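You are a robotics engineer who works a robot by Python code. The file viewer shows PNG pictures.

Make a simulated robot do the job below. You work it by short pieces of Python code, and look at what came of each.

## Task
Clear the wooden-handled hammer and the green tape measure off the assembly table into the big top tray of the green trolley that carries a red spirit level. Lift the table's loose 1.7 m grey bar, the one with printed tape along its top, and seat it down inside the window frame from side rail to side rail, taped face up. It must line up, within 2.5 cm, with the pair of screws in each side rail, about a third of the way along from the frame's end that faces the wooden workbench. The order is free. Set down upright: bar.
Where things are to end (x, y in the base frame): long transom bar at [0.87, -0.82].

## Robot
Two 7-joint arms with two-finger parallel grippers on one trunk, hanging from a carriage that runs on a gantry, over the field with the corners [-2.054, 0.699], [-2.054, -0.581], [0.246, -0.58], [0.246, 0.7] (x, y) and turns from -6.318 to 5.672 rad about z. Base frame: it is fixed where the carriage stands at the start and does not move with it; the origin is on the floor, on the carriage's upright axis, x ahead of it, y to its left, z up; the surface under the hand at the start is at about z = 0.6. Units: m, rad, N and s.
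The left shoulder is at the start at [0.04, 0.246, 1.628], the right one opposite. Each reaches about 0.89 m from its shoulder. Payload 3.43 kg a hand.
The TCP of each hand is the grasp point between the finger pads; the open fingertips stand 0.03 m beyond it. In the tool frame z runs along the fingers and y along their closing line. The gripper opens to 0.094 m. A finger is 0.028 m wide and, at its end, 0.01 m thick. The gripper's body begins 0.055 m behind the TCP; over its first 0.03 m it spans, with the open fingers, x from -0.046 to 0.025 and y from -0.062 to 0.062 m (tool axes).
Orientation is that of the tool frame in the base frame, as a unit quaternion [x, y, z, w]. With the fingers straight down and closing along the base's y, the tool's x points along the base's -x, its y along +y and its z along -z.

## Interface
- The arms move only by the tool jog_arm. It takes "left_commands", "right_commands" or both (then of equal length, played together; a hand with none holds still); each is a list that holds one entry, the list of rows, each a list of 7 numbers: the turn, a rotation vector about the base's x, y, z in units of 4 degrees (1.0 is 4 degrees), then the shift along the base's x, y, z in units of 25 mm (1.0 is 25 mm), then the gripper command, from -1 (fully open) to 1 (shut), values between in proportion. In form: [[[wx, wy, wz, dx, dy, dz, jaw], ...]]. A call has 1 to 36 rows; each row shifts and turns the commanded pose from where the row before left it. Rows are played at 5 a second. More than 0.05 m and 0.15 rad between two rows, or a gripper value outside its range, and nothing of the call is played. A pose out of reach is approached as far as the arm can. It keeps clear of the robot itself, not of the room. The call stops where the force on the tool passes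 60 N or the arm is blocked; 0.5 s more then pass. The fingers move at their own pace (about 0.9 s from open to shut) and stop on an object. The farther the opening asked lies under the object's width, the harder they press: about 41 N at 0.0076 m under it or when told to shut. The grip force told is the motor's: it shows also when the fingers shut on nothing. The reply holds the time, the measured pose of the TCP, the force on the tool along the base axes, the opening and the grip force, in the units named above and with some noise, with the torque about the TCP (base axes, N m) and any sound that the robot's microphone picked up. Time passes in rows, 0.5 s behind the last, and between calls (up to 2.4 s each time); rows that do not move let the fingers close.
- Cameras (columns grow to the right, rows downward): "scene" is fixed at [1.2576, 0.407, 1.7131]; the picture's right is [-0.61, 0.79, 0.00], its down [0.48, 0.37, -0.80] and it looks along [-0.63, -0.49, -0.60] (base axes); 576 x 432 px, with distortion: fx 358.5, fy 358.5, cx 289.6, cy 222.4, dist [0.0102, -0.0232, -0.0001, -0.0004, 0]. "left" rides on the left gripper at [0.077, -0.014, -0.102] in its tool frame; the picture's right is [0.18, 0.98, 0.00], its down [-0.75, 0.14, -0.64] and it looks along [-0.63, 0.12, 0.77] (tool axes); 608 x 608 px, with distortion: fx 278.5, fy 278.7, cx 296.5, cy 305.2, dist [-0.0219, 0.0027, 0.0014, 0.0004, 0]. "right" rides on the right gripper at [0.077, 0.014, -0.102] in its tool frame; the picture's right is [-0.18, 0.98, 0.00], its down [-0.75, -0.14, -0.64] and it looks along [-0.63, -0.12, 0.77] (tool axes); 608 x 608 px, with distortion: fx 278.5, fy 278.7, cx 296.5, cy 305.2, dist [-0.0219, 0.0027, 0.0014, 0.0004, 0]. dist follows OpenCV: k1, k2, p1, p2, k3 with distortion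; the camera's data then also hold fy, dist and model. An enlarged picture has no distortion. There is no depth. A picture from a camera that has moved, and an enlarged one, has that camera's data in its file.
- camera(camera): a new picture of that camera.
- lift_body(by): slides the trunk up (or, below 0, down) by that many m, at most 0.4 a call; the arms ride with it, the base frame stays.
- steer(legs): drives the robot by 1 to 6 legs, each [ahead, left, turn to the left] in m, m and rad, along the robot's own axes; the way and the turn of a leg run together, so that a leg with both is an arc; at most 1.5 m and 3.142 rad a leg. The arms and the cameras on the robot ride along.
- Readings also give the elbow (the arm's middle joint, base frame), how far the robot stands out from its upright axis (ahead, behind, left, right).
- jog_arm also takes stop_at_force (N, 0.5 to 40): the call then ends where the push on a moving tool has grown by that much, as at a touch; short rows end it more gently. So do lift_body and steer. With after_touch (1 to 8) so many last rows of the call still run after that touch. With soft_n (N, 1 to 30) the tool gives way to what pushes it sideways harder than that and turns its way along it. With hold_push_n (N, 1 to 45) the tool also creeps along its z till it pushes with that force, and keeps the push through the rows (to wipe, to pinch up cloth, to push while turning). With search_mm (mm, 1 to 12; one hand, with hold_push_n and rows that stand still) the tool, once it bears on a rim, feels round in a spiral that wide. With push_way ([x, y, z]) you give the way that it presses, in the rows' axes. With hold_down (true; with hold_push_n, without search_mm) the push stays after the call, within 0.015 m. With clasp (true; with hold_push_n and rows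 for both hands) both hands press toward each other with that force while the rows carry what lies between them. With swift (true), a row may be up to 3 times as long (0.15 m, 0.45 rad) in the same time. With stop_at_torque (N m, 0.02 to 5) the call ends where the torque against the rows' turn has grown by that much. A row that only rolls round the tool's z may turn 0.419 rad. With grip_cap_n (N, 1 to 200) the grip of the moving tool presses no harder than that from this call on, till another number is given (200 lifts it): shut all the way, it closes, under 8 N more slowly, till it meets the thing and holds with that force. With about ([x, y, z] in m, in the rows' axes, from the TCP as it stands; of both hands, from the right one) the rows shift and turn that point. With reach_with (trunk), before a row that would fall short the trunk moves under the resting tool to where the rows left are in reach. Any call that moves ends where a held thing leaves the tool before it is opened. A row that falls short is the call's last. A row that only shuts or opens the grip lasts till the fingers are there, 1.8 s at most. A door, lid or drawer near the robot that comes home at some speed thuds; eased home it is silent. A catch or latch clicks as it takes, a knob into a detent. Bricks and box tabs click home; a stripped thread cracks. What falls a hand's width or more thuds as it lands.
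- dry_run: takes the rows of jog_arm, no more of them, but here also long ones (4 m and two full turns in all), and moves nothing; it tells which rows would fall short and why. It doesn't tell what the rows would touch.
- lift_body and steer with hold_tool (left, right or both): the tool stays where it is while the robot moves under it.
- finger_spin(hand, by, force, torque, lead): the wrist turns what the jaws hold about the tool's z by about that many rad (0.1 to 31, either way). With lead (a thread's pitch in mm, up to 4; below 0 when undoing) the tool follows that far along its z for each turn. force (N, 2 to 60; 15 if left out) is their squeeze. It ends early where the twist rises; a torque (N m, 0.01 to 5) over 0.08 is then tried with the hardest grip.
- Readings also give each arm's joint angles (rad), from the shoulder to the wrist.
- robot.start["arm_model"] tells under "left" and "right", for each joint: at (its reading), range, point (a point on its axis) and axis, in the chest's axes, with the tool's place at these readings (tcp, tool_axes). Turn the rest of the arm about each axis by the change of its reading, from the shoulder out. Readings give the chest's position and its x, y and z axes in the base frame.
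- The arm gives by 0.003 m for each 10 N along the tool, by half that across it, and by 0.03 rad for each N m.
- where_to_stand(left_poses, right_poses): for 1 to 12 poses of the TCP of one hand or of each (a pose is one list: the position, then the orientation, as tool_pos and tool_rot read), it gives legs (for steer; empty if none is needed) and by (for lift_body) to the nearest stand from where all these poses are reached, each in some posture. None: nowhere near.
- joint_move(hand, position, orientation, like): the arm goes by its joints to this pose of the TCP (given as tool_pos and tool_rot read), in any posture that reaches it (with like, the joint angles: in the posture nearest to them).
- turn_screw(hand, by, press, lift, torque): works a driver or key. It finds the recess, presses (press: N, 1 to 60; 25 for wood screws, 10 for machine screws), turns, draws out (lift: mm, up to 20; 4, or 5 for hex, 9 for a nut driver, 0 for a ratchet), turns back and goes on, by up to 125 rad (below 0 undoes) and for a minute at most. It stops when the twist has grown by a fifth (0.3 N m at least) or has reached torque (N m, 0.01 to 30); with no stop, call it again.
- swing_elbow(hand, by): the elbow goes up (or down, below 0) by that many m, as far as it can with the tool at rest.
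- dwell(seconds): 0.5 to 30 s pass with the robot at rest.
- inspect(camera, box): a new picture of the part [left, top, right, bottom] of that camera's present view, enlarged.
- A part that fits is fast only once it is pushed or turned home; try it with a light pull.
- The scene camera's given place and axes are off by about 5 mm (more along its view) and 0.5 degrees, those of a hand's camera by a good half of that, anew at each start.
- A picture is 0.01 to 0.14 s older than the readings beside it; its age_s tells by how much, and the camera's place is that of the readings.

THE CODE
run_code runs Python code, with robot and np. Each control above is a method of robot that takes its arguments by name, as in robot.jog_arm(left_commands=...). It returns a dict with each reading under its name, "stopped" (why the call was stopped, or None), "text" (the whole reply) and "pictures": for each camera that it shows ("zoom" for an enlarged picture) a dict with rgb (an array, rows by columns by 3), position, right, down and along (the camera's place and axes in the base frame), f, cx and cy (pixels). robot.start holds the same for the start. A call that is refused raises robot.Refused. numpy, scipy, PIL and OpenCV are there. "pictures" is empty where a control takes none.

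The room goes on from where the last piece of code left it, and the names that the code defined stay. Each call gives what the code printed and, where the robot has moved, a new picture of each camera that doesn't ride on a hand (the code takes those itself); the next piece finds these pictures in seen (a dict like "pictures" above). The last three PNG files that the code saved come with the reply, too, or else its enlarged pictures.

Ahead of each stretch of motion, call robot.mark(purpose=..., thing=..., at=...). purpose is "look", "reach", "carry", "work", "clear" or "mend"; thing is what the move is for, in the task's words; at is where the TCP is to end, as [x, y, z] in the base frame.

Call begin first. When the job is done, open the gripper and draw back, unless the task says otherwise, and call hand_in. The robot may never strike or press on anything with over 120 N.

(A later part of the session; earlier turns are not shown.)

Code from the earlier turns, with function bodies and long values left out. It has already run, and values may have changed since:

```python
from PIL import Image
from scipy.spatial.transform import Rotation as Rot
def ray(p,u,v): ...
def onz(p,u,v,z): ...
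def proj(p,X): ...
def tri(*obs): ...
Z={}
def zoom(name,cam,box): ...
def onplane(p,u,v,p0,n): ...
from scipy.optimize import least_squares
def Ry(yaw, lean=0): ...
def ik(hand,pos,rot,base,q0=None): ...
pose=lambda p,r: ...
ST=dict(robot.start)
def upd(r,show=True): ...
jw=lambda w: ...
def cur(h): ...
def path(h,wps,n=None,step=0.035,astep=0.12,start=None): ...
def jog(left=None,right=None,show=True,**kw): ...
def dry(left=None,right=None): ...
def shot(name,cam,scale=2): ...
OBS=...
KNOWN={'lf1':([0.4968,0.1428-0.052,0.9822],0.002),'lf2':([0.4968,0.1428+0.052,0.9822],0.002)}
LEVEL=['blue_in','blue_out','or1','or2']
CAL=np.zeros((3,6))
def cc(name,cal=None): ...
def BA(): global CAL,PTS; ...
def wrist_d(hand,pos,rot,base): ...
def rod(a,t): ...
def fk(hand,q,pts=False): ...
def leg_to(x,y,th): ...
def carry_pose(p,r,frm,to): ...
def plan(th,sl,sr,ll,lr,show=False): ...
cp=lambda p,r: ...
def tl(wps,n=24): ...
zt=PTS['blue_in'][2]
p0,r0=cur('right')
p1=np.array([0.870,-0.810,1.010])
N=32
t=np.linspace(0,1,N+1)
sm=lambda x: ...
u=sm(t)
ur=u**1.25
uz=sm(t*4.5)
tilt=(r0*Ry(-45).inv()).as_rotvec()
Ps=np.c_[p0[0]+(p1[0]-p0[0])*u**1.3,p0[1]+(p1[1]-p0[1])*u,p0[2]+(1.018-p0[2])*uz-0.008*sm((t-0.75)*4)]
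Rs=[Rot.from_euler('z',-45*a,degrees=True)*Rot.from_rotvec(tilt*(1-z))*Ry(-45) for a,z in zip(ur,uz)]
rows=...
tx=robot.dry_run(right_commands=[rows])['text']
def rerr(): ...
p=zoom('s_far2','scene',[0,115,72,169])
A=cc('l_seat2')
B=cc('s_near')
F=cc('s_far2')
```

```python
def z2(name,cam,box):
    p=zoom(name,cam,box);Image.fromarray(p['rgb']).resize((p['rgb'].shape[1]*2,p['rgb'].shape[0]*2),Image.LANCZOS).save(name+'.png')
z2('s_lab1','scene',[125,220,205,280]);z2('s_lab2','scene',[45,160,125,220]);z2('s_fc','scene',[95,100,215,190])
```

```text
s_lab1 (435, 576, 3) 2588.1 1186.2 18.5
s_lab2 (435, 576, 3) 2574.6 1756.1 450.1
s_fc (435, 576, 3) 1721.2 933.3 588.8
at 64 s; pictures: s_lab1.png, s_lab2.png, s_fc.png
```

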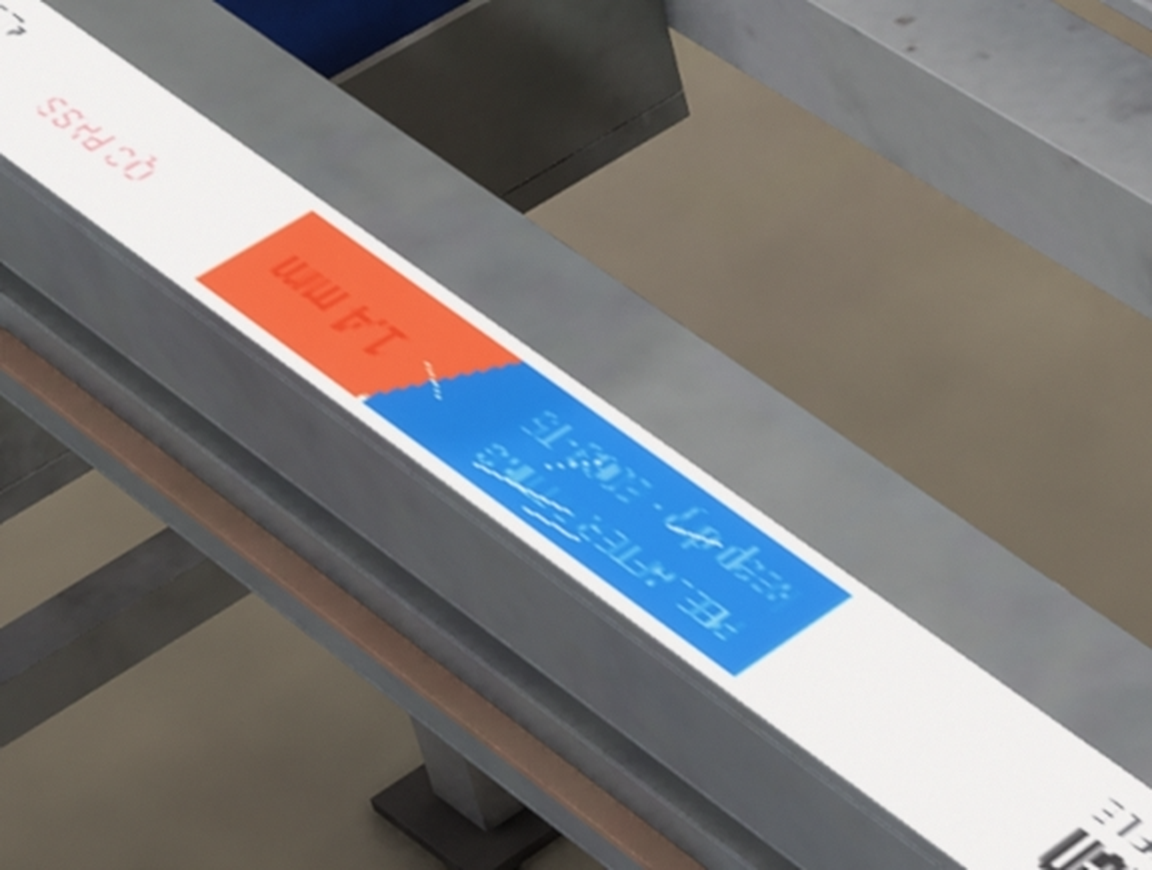

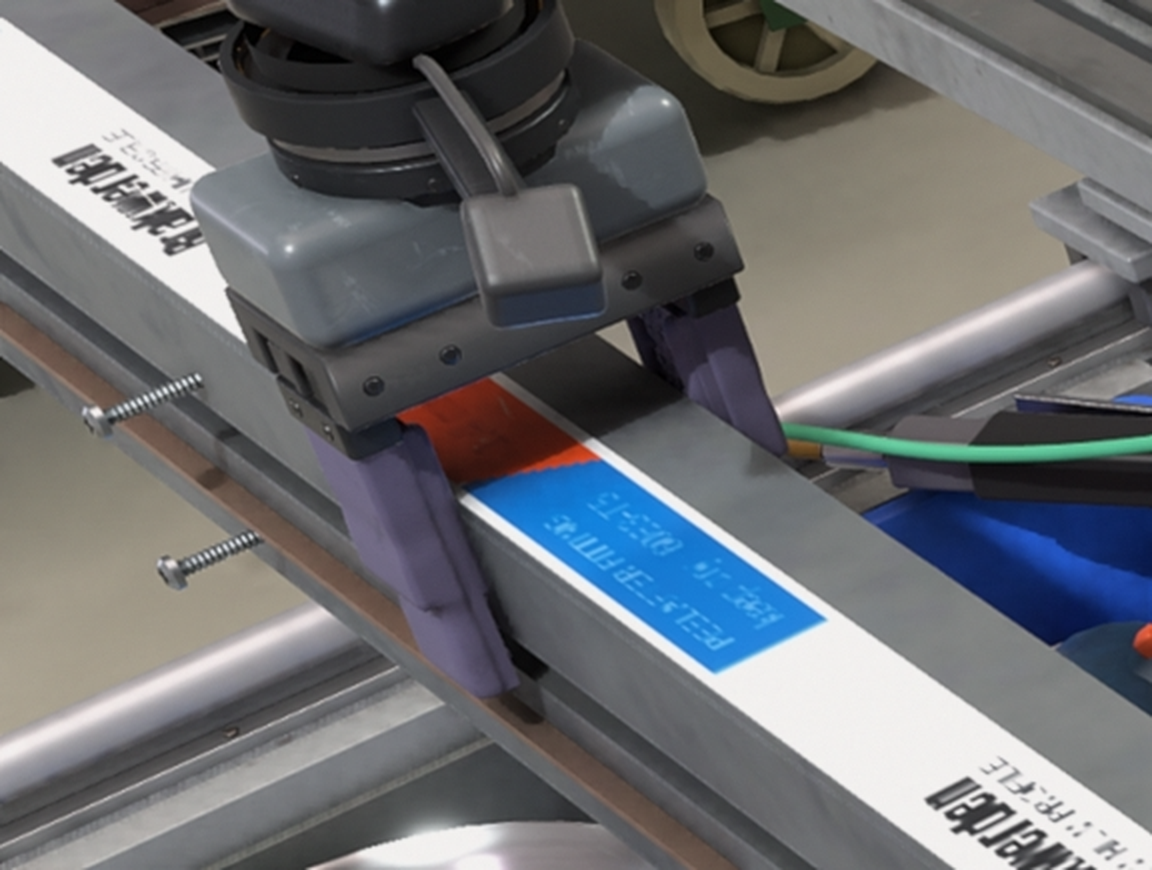

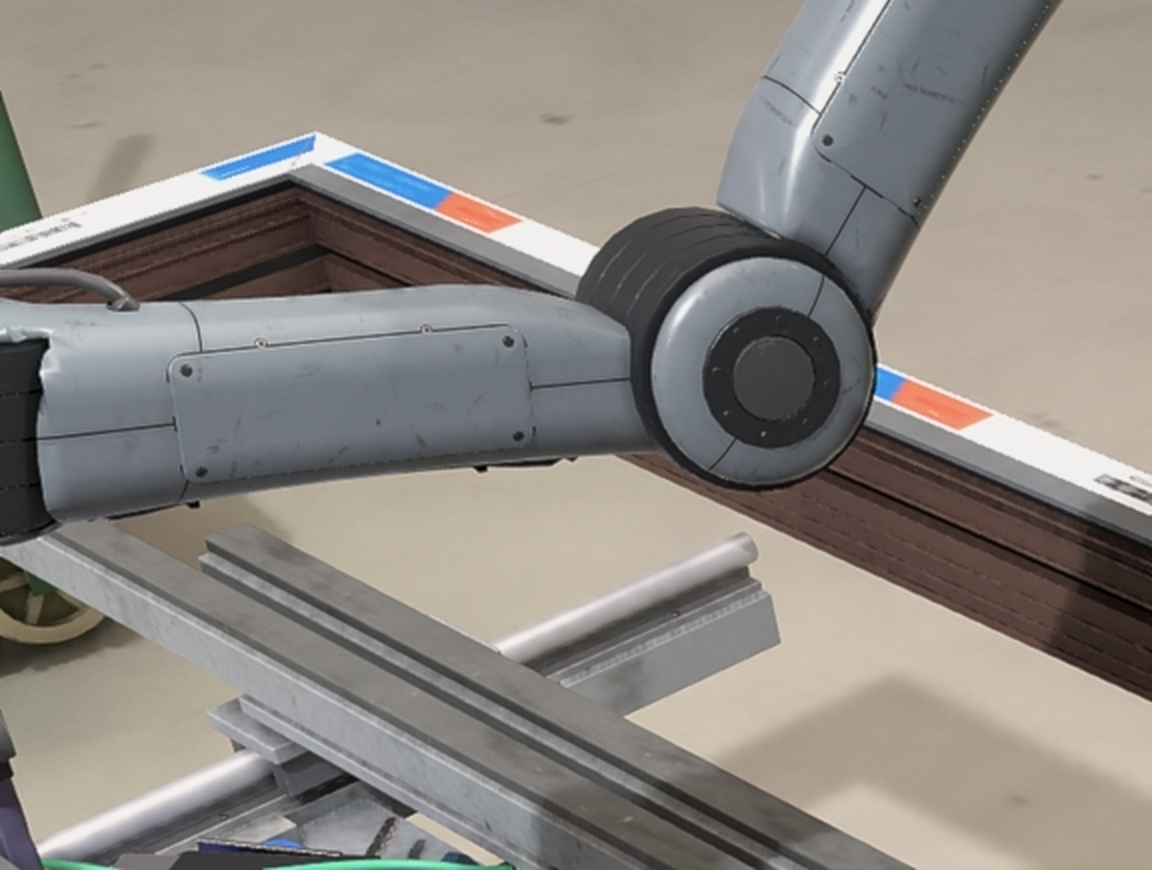

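```python
h=lambda n_,u,v:(n_,u/2-0.25,v/2-0.25)
O2=dict(OBS)
O2.update({'o0':[('s_near',234,72),('l_seat2',288,385)],'o1':[h('s_lab1',312,211)],'o3':[h('s_far2',427,535)],
'p0':[('s_near',192,111),('l_seat2',267,486)],'p1':[h('s_lab1',195,279)],'p3':[h('s_far2',316,572)],
'b1':[h('s_lab1',852,596)],'b2':[h('s_lab2',827,620)],'b3':[h('s_far2',725,746)],'b4':[h('s_far2',54,268)],
'm1':[h('s_lab1',524,361)],'m2':[h('s_lab2',603,460),h('r13',552,590)],'m3':[h('s_far2',545,620)],
'e0':[('s_corner',182,68)],'e1':[('s_end3',371,331)],'e2':[h('s_fc',993,414)],'e3':[h('s_fc',523,219)],
'f0':[('s_corner',168,78)],'f1':[('s_end3',341,347)],'f2':[h('s_fc',959,429)],'f3':[h('s_fc',490,232)],
'g1':[h('s_lab2',703,250),h('r13',207,838)],'g2':[h('s_lab2',631,280),h('r13',350,825)],'g3':[h('s_lab2',450,354),h('r13',746,785)],'g4':[h('s_lab2',373,385),h('r13',931,765)]})
LV=LEVEL+['e0','e1','e2','e3','f0','f1','f2','f3']
names=list(O2);ix={k:i for i,k in enumerate(names)}
def init(k):
    if k in PTS:return PTS[k]
    if len(O2[k])>1:return tri(*[(cc(a),u,v) for a,u,v in O2[k]])[0]
    a,u,v=O2[k][0];return onz(cc(a),u,v,zt if k[0] in 'ef' else 1.038)
sig=np.array([[.004,.004,.008,.007,.007,.007],[.002,.002,.004,.004,.004,.004],[.002,.002,.004,.004,.004,.004]])
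def f(x,lab=False):
    cal=x[:18].reshape(3,6);X=x[18:].reshape(-1,3);C={};r=list((cal/sig).ravel());g=lambda k:X[ix[k]]
    for k,Xk in zip(names,X):
        for a,u,v in O2[k]:
            if a not in C:C[a]=cc(a,cal)
            s=0.9 if a[0]=='s' else np.hypot(0.6,0.002*C[a]['f'])
            e=(proj(C[a],Xk)-[u,v])/s;r+=list(e)
            if lab and np.abs(e).max()>2:print('  big',k,a,e)
        if k in KNOWN:r+=list((Xk-KNOWN[k][0])/KNOWN[k][1])
    zs=np.array([g(k)[2] for k in LV]);r+=list((zs-zs.mean())/0.0003)
    per=(g('o3')-g('o0'))/3;un=per/np.linalg.norm(per)
    for a,b_,m in [('o0','o1',1),('p0','p1',1),('p0','p3',3),('b1','b2',1),('b1','b3',2),('b1','b4',3),('m1','m2',1),('m1','m3',2)]: r+=list((g(b_)-g(a)-m*per)/0.0003)
    for k in('b1','m1'): r+=list(np.cross(g(k)-g('o0'),un)/0.0003)
    pe=(g('e3')-g('e0'))/3
    for a,b_,m in [('e0','e1',1),('e0','e2',2),('f0','f1',1),('f0','f2',2),('f0','f3',3)]: r+=list((g(b_)-g(a)-m*pe)/0.0003)
    return np.array(r)
s=least_squares(f,np.r_[CAL.ravel(),np.ravel([init(k) for k in names])],x_scale=0.003,max_nfev=15)
f(s.x,True);CAL=s.x[:18].reshape(3,6);Q=dict(zip(names,s.x[18:].reshape(-1,3)));print(CAL,s.cost)
per=(Q['o3']-Q['o0'])/3;un=per/np.linalg.norm(per);print('bar period',np.linalg.norm(per),un,'rail period',(Q['e3']-Q['e0'])/3)
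zt=Q['blue_in'][2];F=cc('s_far2');A=cc('l_seat2');B=cc('s_near')
nc=tri((A,271,246),(B,262,27))[0];nrm=np.cross(un,[1,0,0])
fc=onplane(F,8.2,71.2,Q['o0'],nrm);print('near corner',nc,'far corner',fc,(fc-nc)@un,'seam',(onplane(F,27,92,Q['o0'],nrm)-nc)@un)
print('far rail grey',onz(F,0,719/2,zt),onz(F,585/2,528/2,zt),'outer',onz(F,0,638/2,zt),onz(F,570/2,458/2,zt),onz(cc('s_fc'),158.5,65.5,zt))
print('near grey',onz(A,275,338,zt),'screw',Q['sc1h'],Q['tip'],Q['o0'],Q['m2'])
```

```text
big bo1 r9 [0.6654 2.2409]
[[-0.0011 -0.0031  0.0042 -0.0106 -0.0021 -0.0093]
 [-0.002   0.0011  0.0007  0.0002 -0.002   0.0007]
 [ 0.0025 -0.0019  0.0028 -0.0015 -0.0061 -0.0005]] 47.562014782944615
bar period 0.42465958352528754 [-0.0095 -0.9998  0.0178] rail period [ 0.0006 -0.424  -0.    ]
near corner [ 0.8479 -0.0207  1.0197] far corner [ 0.8327 -1.6393  1.0494] 1.618908574456334 seam 1.5784268706946019
far rail grey [ 0.9125 -1.6061  0.9029] [ 0.7471 -1.6052  0.9029] outer [ 0.8923 -1.6645  0.9029] [ 0.7279 -1.6624  0.9029] [ 0.2001 -1.6623  0.9029]
near grey [ 0.9204 -0.0109  0.9029] screw [0.8691 0.0808 0.8739] [ 0.8705 -0.0269  0.8734] [ 0.8747 -0.0121  1.0205] [ 0.8674 -0.7892  1.0342]
at 64 s; pictures: none, as the robot has not moved
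```

```python
def rel(dp,dr=(0,0,0),n=6,hold=3,jaw=1):
    w=np.sin(np.pi*(np.arange(n)+0.5)/n);w/=w.sum()
    return [[float(x) for x in np.r_[np.array(dr)/4*a,np.array(dp)/0.025*a,jaw]] for a in w]+[[0,0,0,0,0,0,jaw]]*hold
def look(k):
    zoom('l_n%d'%k,'left',[210,20,410,220]);zoom('s_n%d'%k,'scene',[215,300,305,380]);z2('s_f%d'%k,'scene',[0,125,64,173]);print(rerr())
jog(right=rel([0.001,0.001,-0.021],[0.55,0,0.5],n=7));look(1)
```

```text
t 67.6 stopped None base [0.2315, -0.4785, 0.076] chest [0.2309, -0.4785, 1.3724]
  left [0.8769, -0.011, 1.1284] [0.002, 0.991, 0.001, 0.131] F [0.4, -0.4, -0.3] T [0.01, 0.03, 0.06] w 0.0939 0.0
  right [0.872, -0.8088, 0.9896] [0.696, 0.718, 0.007, -0.007] F [-0.6, -0.2, -21.9] T [0.36, 0.19, 0.45] w 0.0624 40.8
  > right joints allow a turn about the tool's z of: [2.793, -1.92]
l_n1 (608, 608, 3) 815.0 263.7 857.7
s_n1 (435, 576, 3) 1951.4 448.8 -422.1
s_f1 (435, 576, 3) 3159.2 2561.7 865.9
[1.1344 0.     1.7827]
at 68 s; pictures: scene, l_n1.png, s_n1.png, s_f1.png
```

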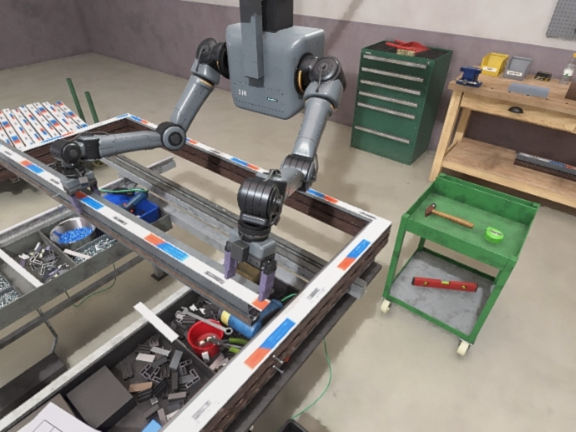

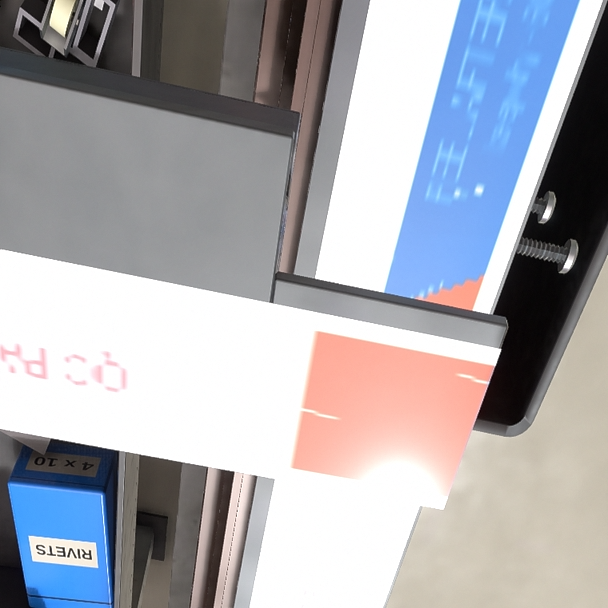

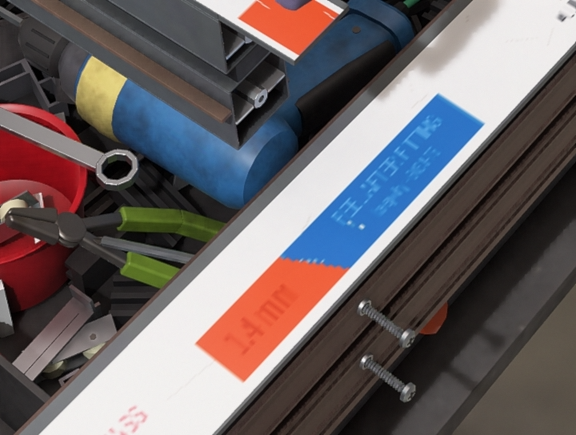

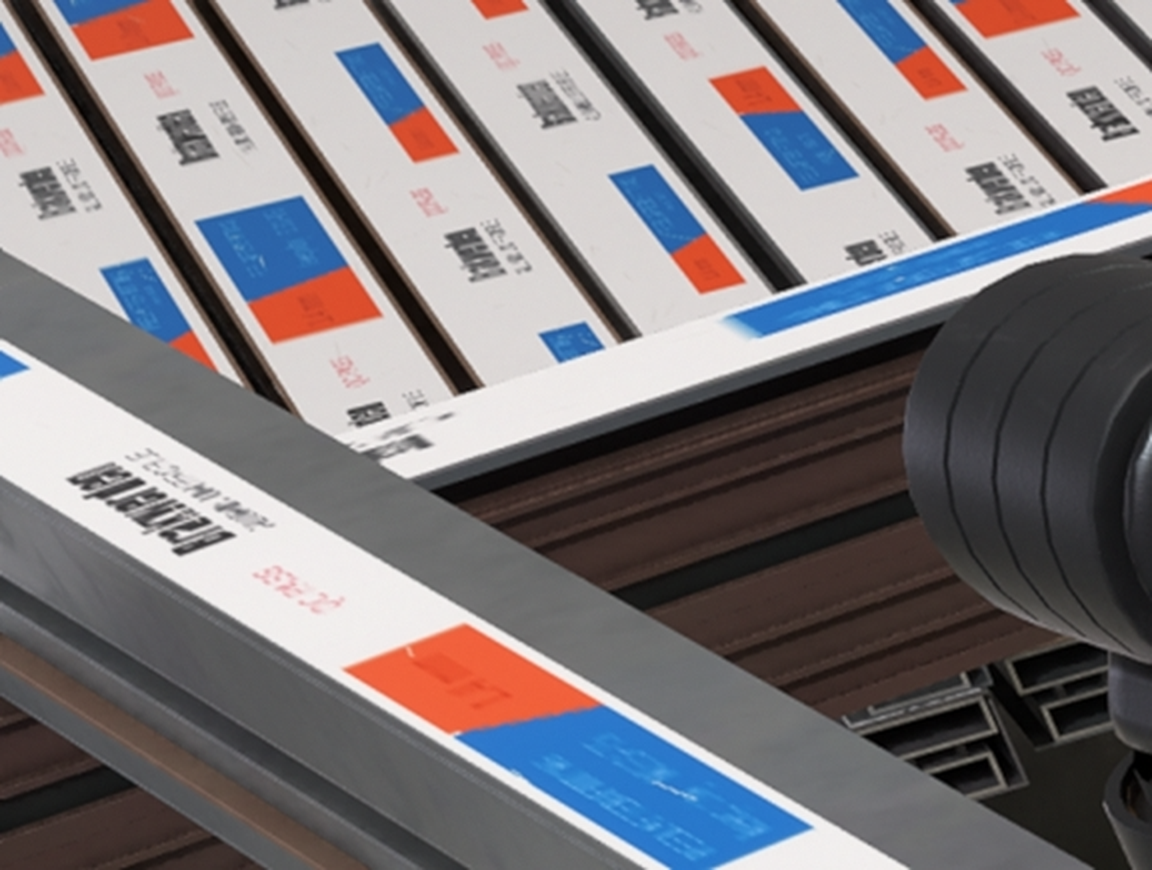

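```python
for i in range(4):
    r=robot.dwell(seconds=0.5);upd(r,False);print(r['t'],r['right_tool_pos'],rerr(),r['right_ft_force'],r['right_ft_torque'],r['right_joint angles'])
look(2)
```

```text
68.1 [0.8704, -0.8119, 0.99] [-0.4859 -0.162  -0.7288] [-1.0, -0.9, -22.7] [0.2, 0.22, -0.17] [0.658, 0.12, 0.3, 1.147, -0.405, -1.822, 1.744]
68.6 [0.8703, -0.8097, 0.9893] [ 0.5673 -0.2431  0.9725] [0.2, 0.2, -21.9] [0.09, 0.24, 0.07] [0.661, 0.112, 0.321, 1.143, -0.417, -1.824, 1.716]
69.1 [0.8706, -0.8099, 0.9898] [ 0.1621 -0.1621  0.3242] [-0.2, -0.5, -22.7] [0.36, 0.17, 0.2] [0.66, 0.117, 0.311, 1.141, -0.412, -1.82, 1.726]
69.7 [0.8711, -0.81, 0.9901] [ 0.      0.     -0.2429] [1.0, 0.2, -22.5] [-0.25, 0.21, -0.31] [0.663, 0.119, 0.307, 1.138, -0.407, -1.82, 1.733]
l_n2 (608, 608, 3) 815.0 263.7 857.7
s_n2 (435, 576, 3) 1951.4 448.8 -422.1
s_f2 (435, 576, 3) 3159.2 2561.7 865.9
[ 0.      0.     -0.2429]
at 70 s; pictures: scene, l_n2.png, s_n2.png, s_f2.png
```

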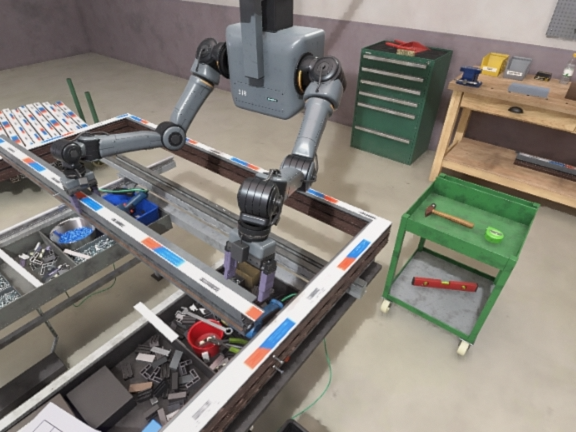

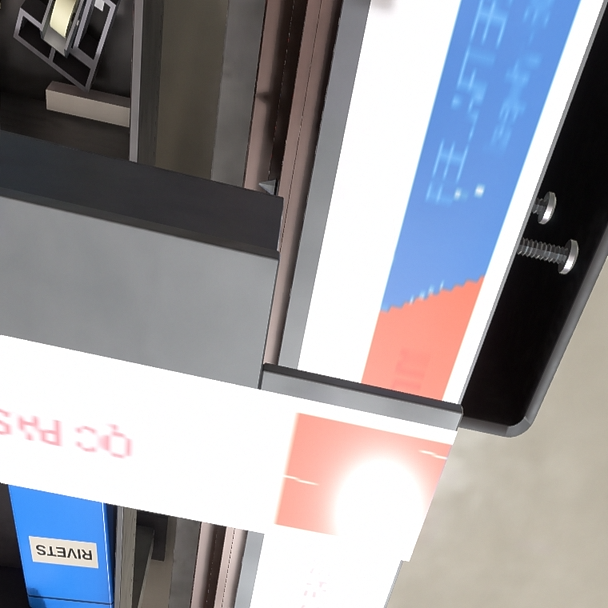

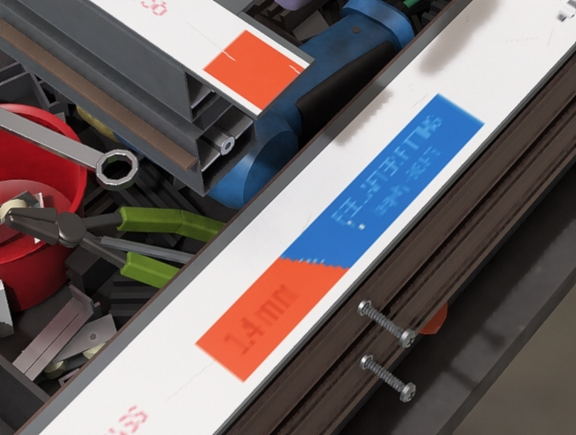

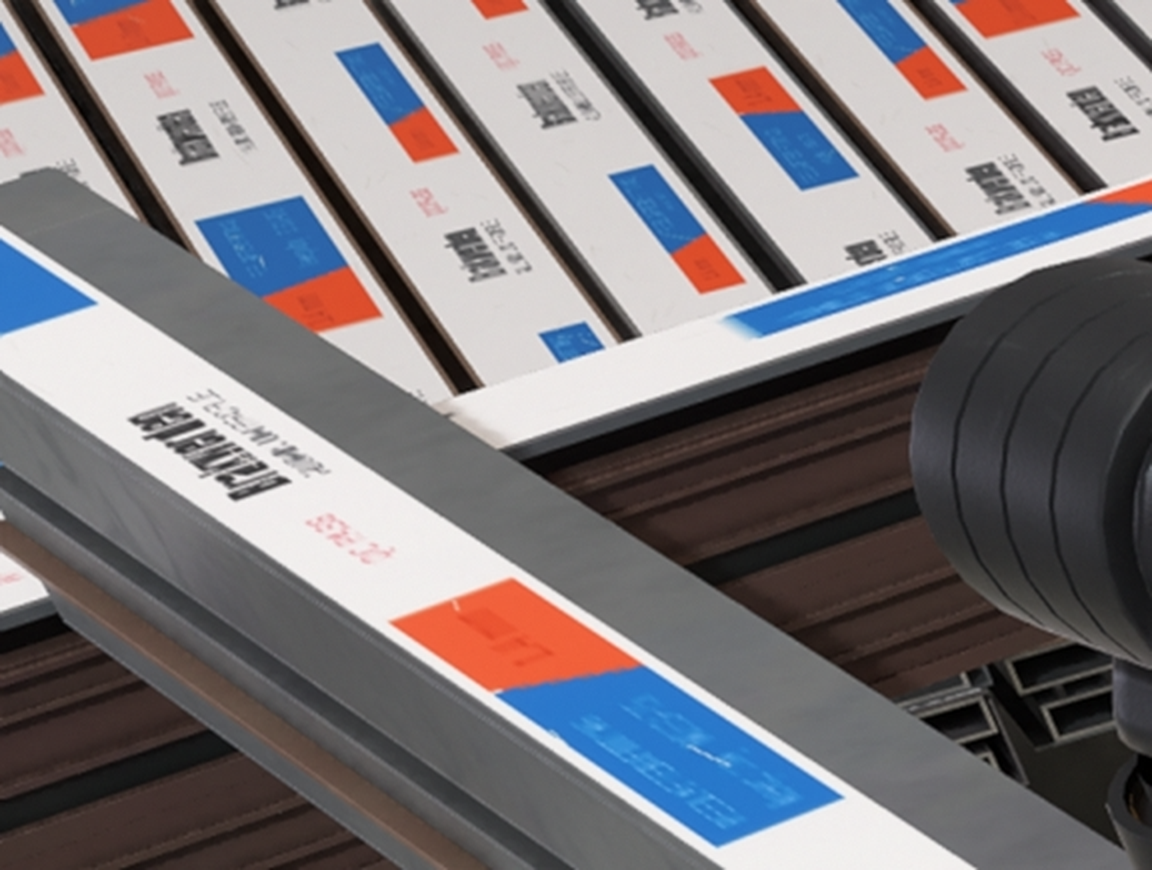

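```python
F=cc('s_f2');A=cc('l_n2');B=cc('s_n2')
o0=tri((A,297,413),(B,246,30));print('near orange',o0)
for z in [0.92,0.925,0.93]:print(z,'far bottom corner',onz(F,31,307,z),'b4',onz(F,48.5,151,z+0.096),'tip',onz(F,29,83.5,z+0.096))
print('b4 from o0',np.linalg.norm(Q['b4']-Q['o0']))
for sec in [2.0,0.5,0.5]:
    r=robot.dwell(seconds=sec);upd(r,False);print(r['t'],r['right_tool_pos'],rerr(),r['right_ft_force'],r['right_ft_torque'])
look(3)
```

```text
near orange (array([ 0.8665, -0.012 ,  1.0229]), [0.0007, 0.0007])
0.92 far bottom corner [ 0.9056 -1.5607  0.92  ] b4 [ 0.8776 -1.4997  1.016 ] tip [ 0.852  -1.5972  1.016 ]
0.925 far bottom corner [ 0.9078 -1.5483  0.925 ] b4 [ 0.8803 -1.4861  1.021 ] tip [ 0.8549 -1.5828  1.021 ]
0.93 far bottom corner [ 0.91   -1.5359  0.93  ] b4 [ 0.883  -1.4724  1.026 ] tip [ 0.8578 -1.5685  1.026 ]
b4 from o0 1.523729624713472
71.7 [0.8705, -0.8098, 0.9899] [-0.9724  0.1621 -1.1345] [0.2, -0.5, -22.9] [-0.39, 0.21, -0.65]
72.2 [0.871, -0.8099, 0.9905] [1.1344 0.     1.9447] [0.2, 0.9, -22.8] [0.41, 0.2, 0.66]
72.7 [0.8706, -0.8105, 0.9906] [-0.5673  0.081  -1.1345] [0.2, -0.3, -22.7] [-0.38, 0.21, -0.43]
l_n3 (608, 608, 3) 815.0 263.7 857.7
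s_n3 (435, 576, 3) 1951.4 448.8 -422.1
s_f3 (435, 576, 3) 3159.2 2561.7 865.9
[-0.5673  0.081  -1.1345]
at 73 s; pictures: scene, l_n3.png, s_n3.png, s_f3.png
```

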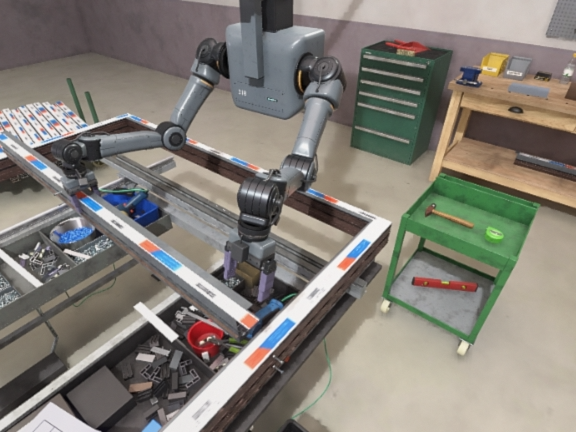

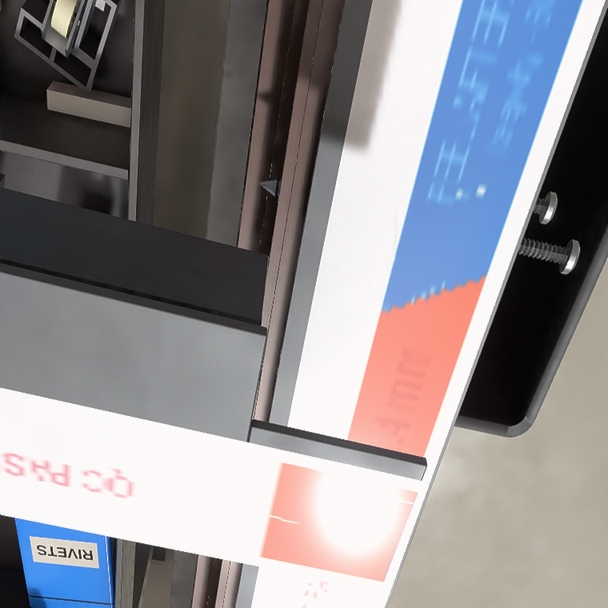

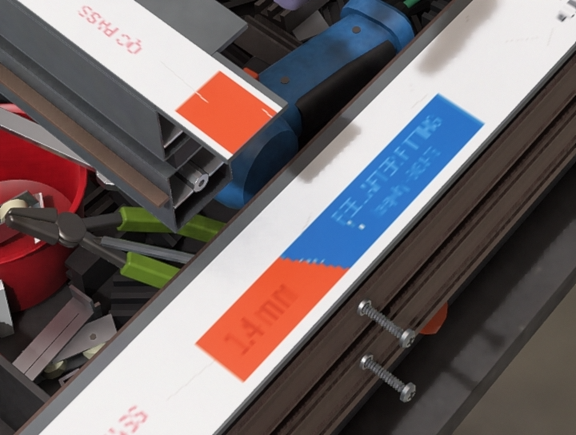

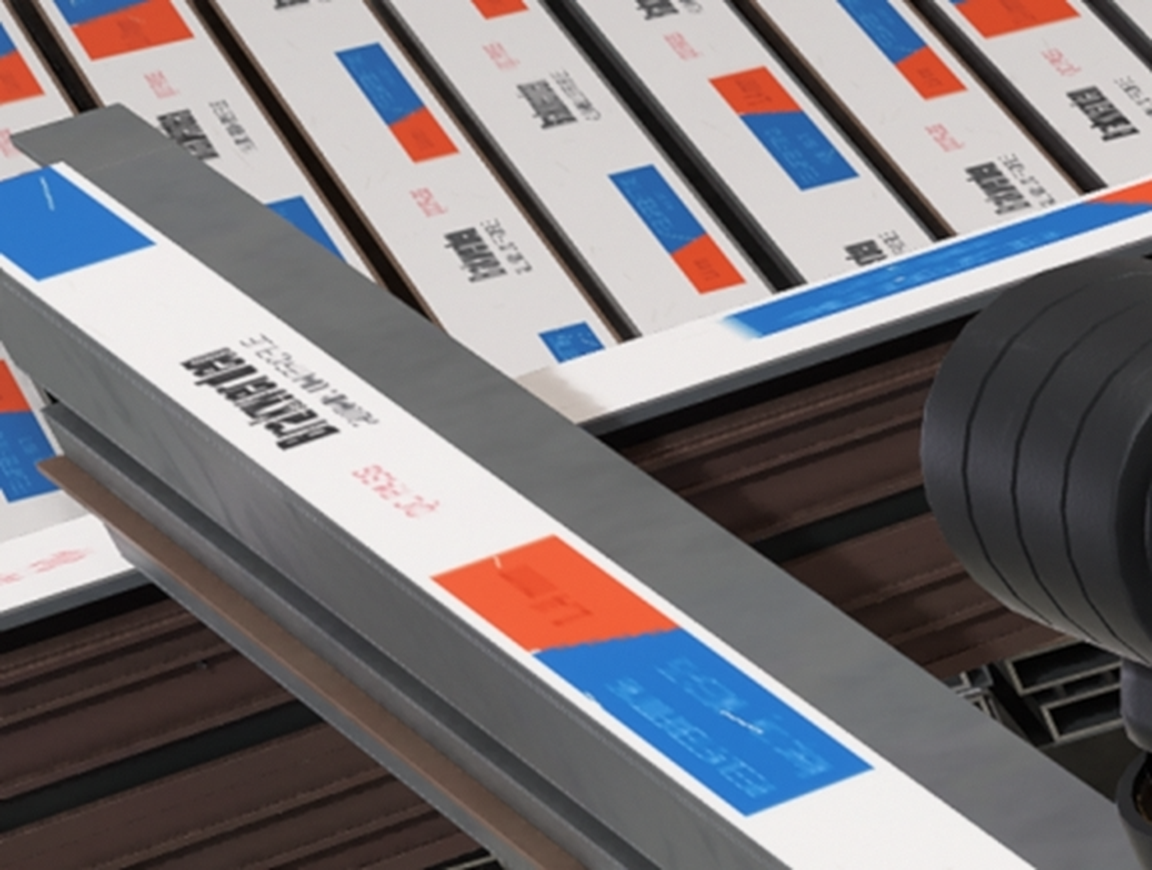

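```python
GL=np.array([0.8685,-0.44,0.996])
L1=path('left',[([0.8685,-0.425,1.085],Ry(-90,-10),-1)],n=17)
L2=path('left',[(GL,Ry(-90,-10),-1)],n=6,start=(np.array([0.8685,-0.425,1.085]),Ry(-90,-10)))
tx=robot.dry_run(left_commands=[L1+L2])['text'];print(tx,np.abs(np.array(L1)).max(0))
if tx.startswith('every row'):
    robot.mark(purpose='reach',thing='long grey bar (second hand to steady it)',at=[float(v) for v in GL])
    jog(left=L1);print(ST['left_elbow'],ST['left_joint angles'],rerr());shot('l20','left')
```

```text
every row is in reach [0.0628 0.0662 1.4565 0.0218 1.074  0.1122 1.    ]
t 73.4 stopped stopped in row 2 (left hand): the arm was blocked (arm near the robot's body); the commanded pose is now the measured one base [0.2315, -0.4785, 0.076] chest [0.2309, -0.4785, 1.3724]
  left [0.877, -0.011, 1.1286] [0.001, 0.991, 0.0, 0.131] F [-0.9, 0.1, -0.4] T [-0.01, -0.02, -0.02] w 0.0939 0.0
  right [0.8711, -0.8107, 0.9887] [0.704, 0.71, 0.0, -0.002] F [1.3, -0.7, -23.1] T [-0.3, 0.14, -0.38] w 0.0623 40.8
  > left joints allow a turn about the tool's z of: [3.84, 0.0]
  > stops so far: 1
  > stopped in row 2 (left hand): the arm was blocked (arm near the robot's body); the commanded pose is now the measured one
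[0.5212, -0.1426, 1.1788] [0.862, 0.166, 0.258, 1.164, 0.026, -1.791, -0.408] [0.1621 0.1621 0.4862]
at 73 s; pictures: scene, l20.png
```

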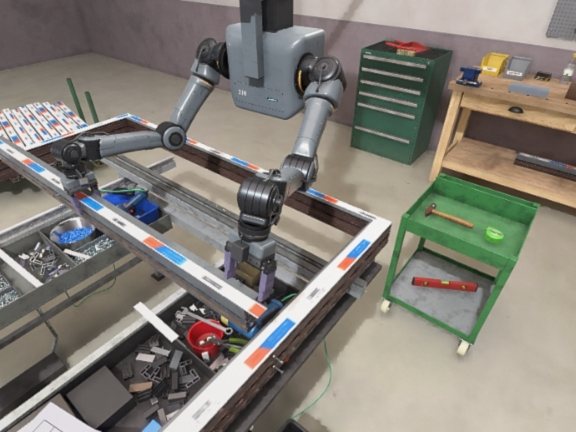

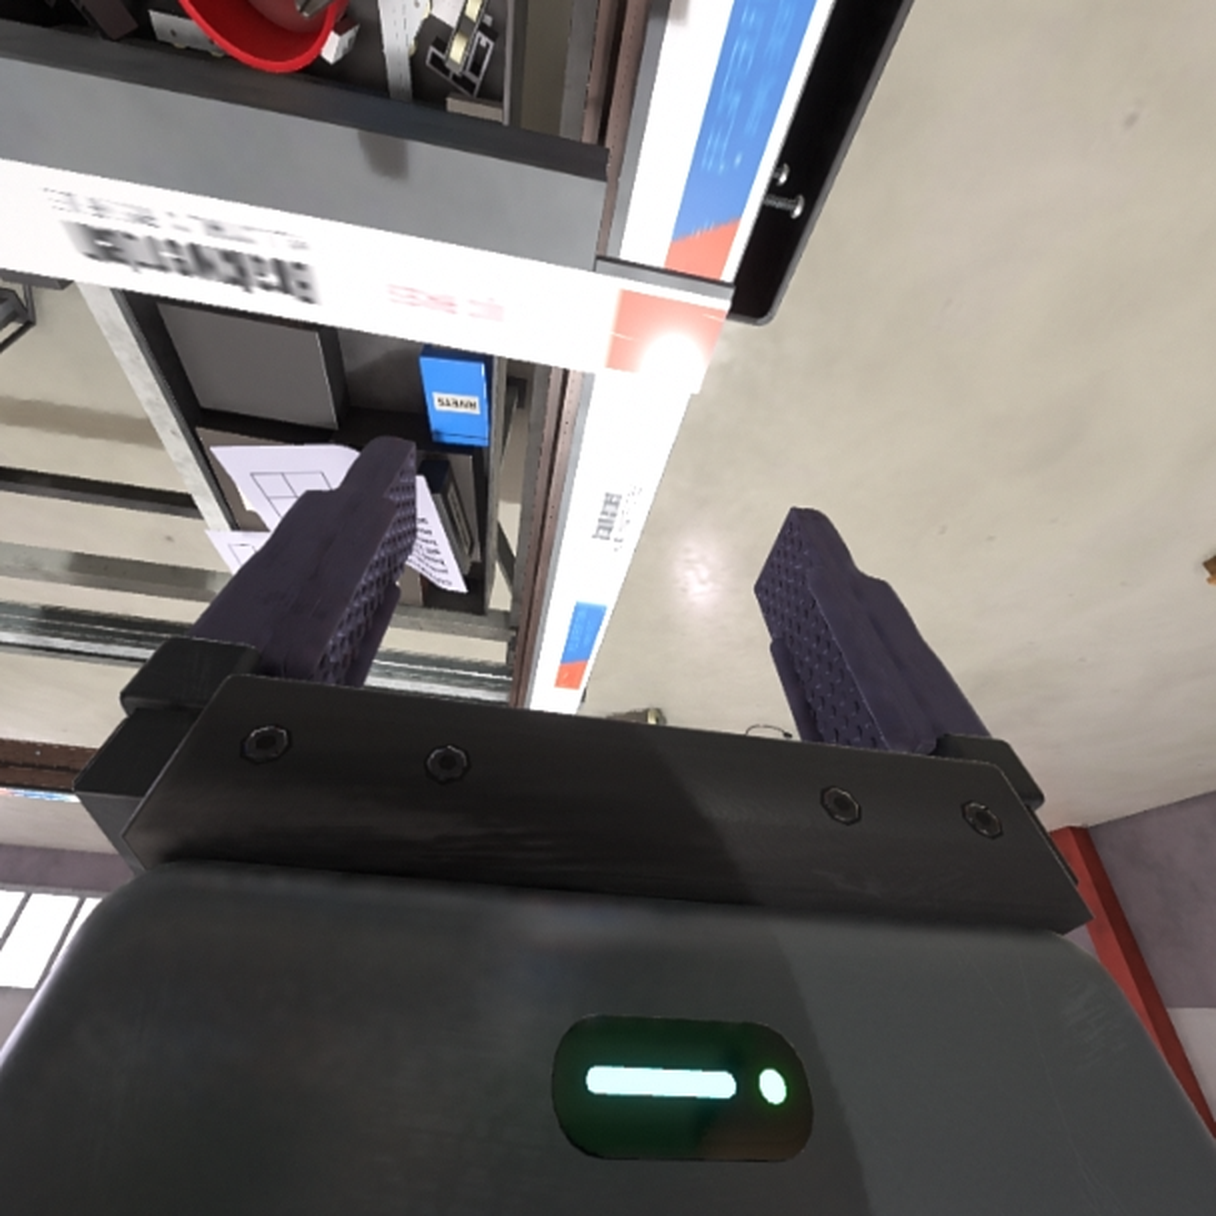

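```python
p0,r0=cur('left')
L1=path('left',[([0.884,-0.07,1.115],Rot.from_euler('y',-2,degrees=True)*r0*Rot.from_euler('z',35,degrees=True),-1),([0.8685,-0.425,1.085],Ry(-90,-10),-1)],n=18)
tx=robot.dry_run(left_commands=[L1+L2])['text'];print(tx,np.abs(np.array(L1)).max(0))
if tx.startswith('every row'):
    jog(left=L1);print(ST['left_elbow'],ST['left_joint angles'],rerr());shot('l20','left')
```

```text
every row is in reach [0.5981 0.3941 1.5813 0.1027 1.7229 0.1143 1.    ]
t 78.5 stopped None base [0.2315, -0.4785, 0.076] chest [0.2309, -0.4786, 1.3724]
  left [0.8685, -0.4242, 1.0868] [0.704, 0.704, -0.061, 0.064] F [0.7, 0.1, 0.3] T [-0.02, -0.01, 0.0] w 0.0939 0.1
  right [0.8703, -0.8087, 0.9895] [0.694, 0.72, 0.007, -0.009] F [0.3, 0.4, -22.9] T [0.17, 0.16, 0.22] w 0.0623 41.6
  > left joints allow a turn about the tool's z of: [2.793, -0.698]
  > stops so far: 1
[0.527, -0.3276, 1.1944] [0.887, -0.36, 0.082, 0.955, -0.428, -1.852, -1.011] [1.2964 0.1621 2.1067]
at 79 s; pictures: scene, l20.png
```

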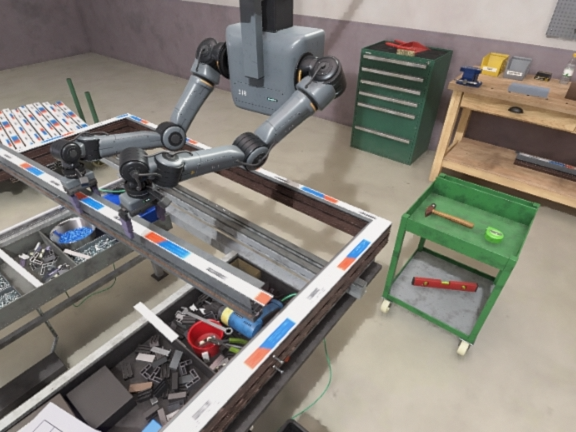

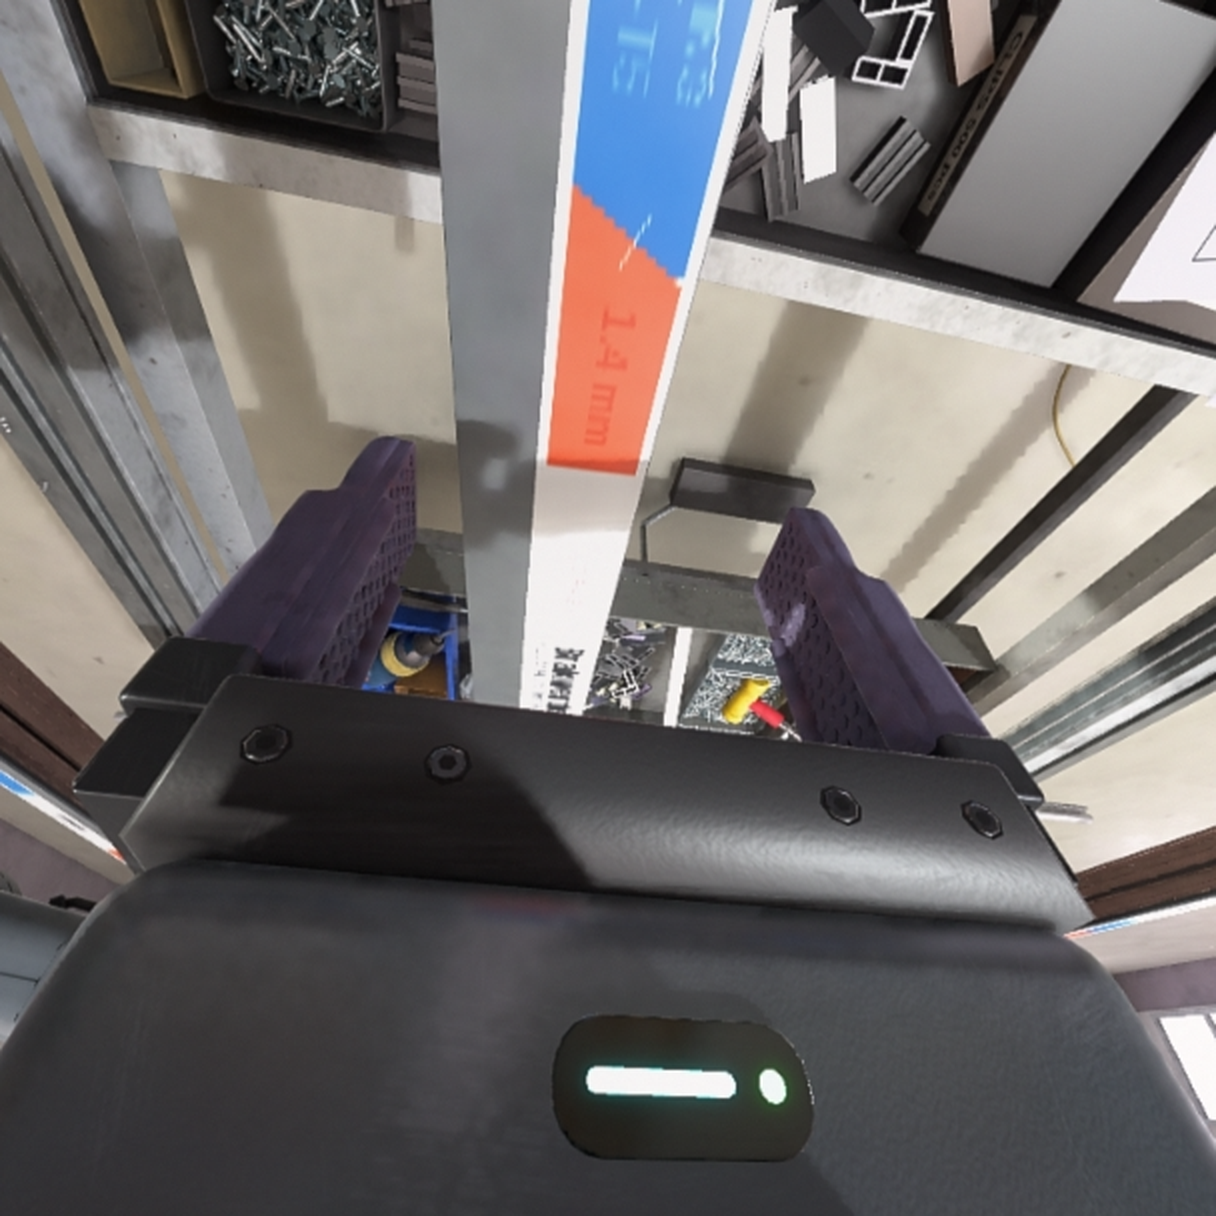

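```python
C=cc('l20');print([onz(C,u/2,v/2,1.024) for u,v in [(458,450),(647,480)]])
GL=np.array([0.868,-0.442,0.996])
jog(left=path('left',[(GL,Ry(-90,-10),-1)],n=7));print(rerr())
if ST['stopped'] is None and abs(ST['left_ft_force'][2])<3:
    jog(left=[[0,0,0,0,0,0,jw(w)] for w in (0.080,0.072,0.066)]+[[0,0,0,0,0,0,1]]*3);print(rerr())
shot('l21','left');zoom('s_n4','scene',[215,300,305,380]);z2('s_f4','scene',[0,125,64,173])
```

```text
[array([ 0.8252, -0.4362,  1.024 ]), array([ 0.8851, -0.4354,  1.024 ])]
t 80.4 stopped None base [0.2315, -0.4785, 0.076] chest [0.2309, -0.4785, 1.3724]
  left [0.8682, -0.4424, 0.9949] [0.704, 0.705, -0.062, 0.058] F [0.6, -0.1, 0.3] T [0.01, 0.01, 0.0] w 0.0939 0.0
  right [0.8698, -0.8082, 0.9898] [0.697, 0.717, 0.002, -0.001] F [-0.3, 0.2, -22.2] T [-0.43, 0.17, -0.04] w 0.0623 40.9
  > left joints allow a turn about the tool's z of: [2.618, -1.745]
  > stops so far: 1
[ 0.2431 -0.081   1.6207]
t 82.7 stopped None base [0.2315, -0.4785, 0.076] chest [0.2308, -0.4786, 1.3724]
  left [0.8678, -0.4417, 0.9933] [0.704, 0.705, -0.064, 0.058] F [-2.4, -0.8, 0.5] T [0.09, 0.05, -0.03] w 0.0625 41.3
  right [0.8706, -0.8102, 0.9884] [0.704, 0.71, 0.006, -0.003] F [1.2, -0.2, -22.8] T [-0.14, 0.18, -0.67] w 0.0623 40.4
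  > left joints allow a turn about the tool's z of: [2.618, -1.745]
  > stops so far: 1
[ 0.7294 -0.2431  0.4862]
s_n4 (435, 576, 3) 1951.4 448.8 -422.1
s_f4 (435, 576, 3) 3159.2 2561.7 865.9
at 83 s; pictures: scene, l21.png, s_n4.png, s_f4.png
```

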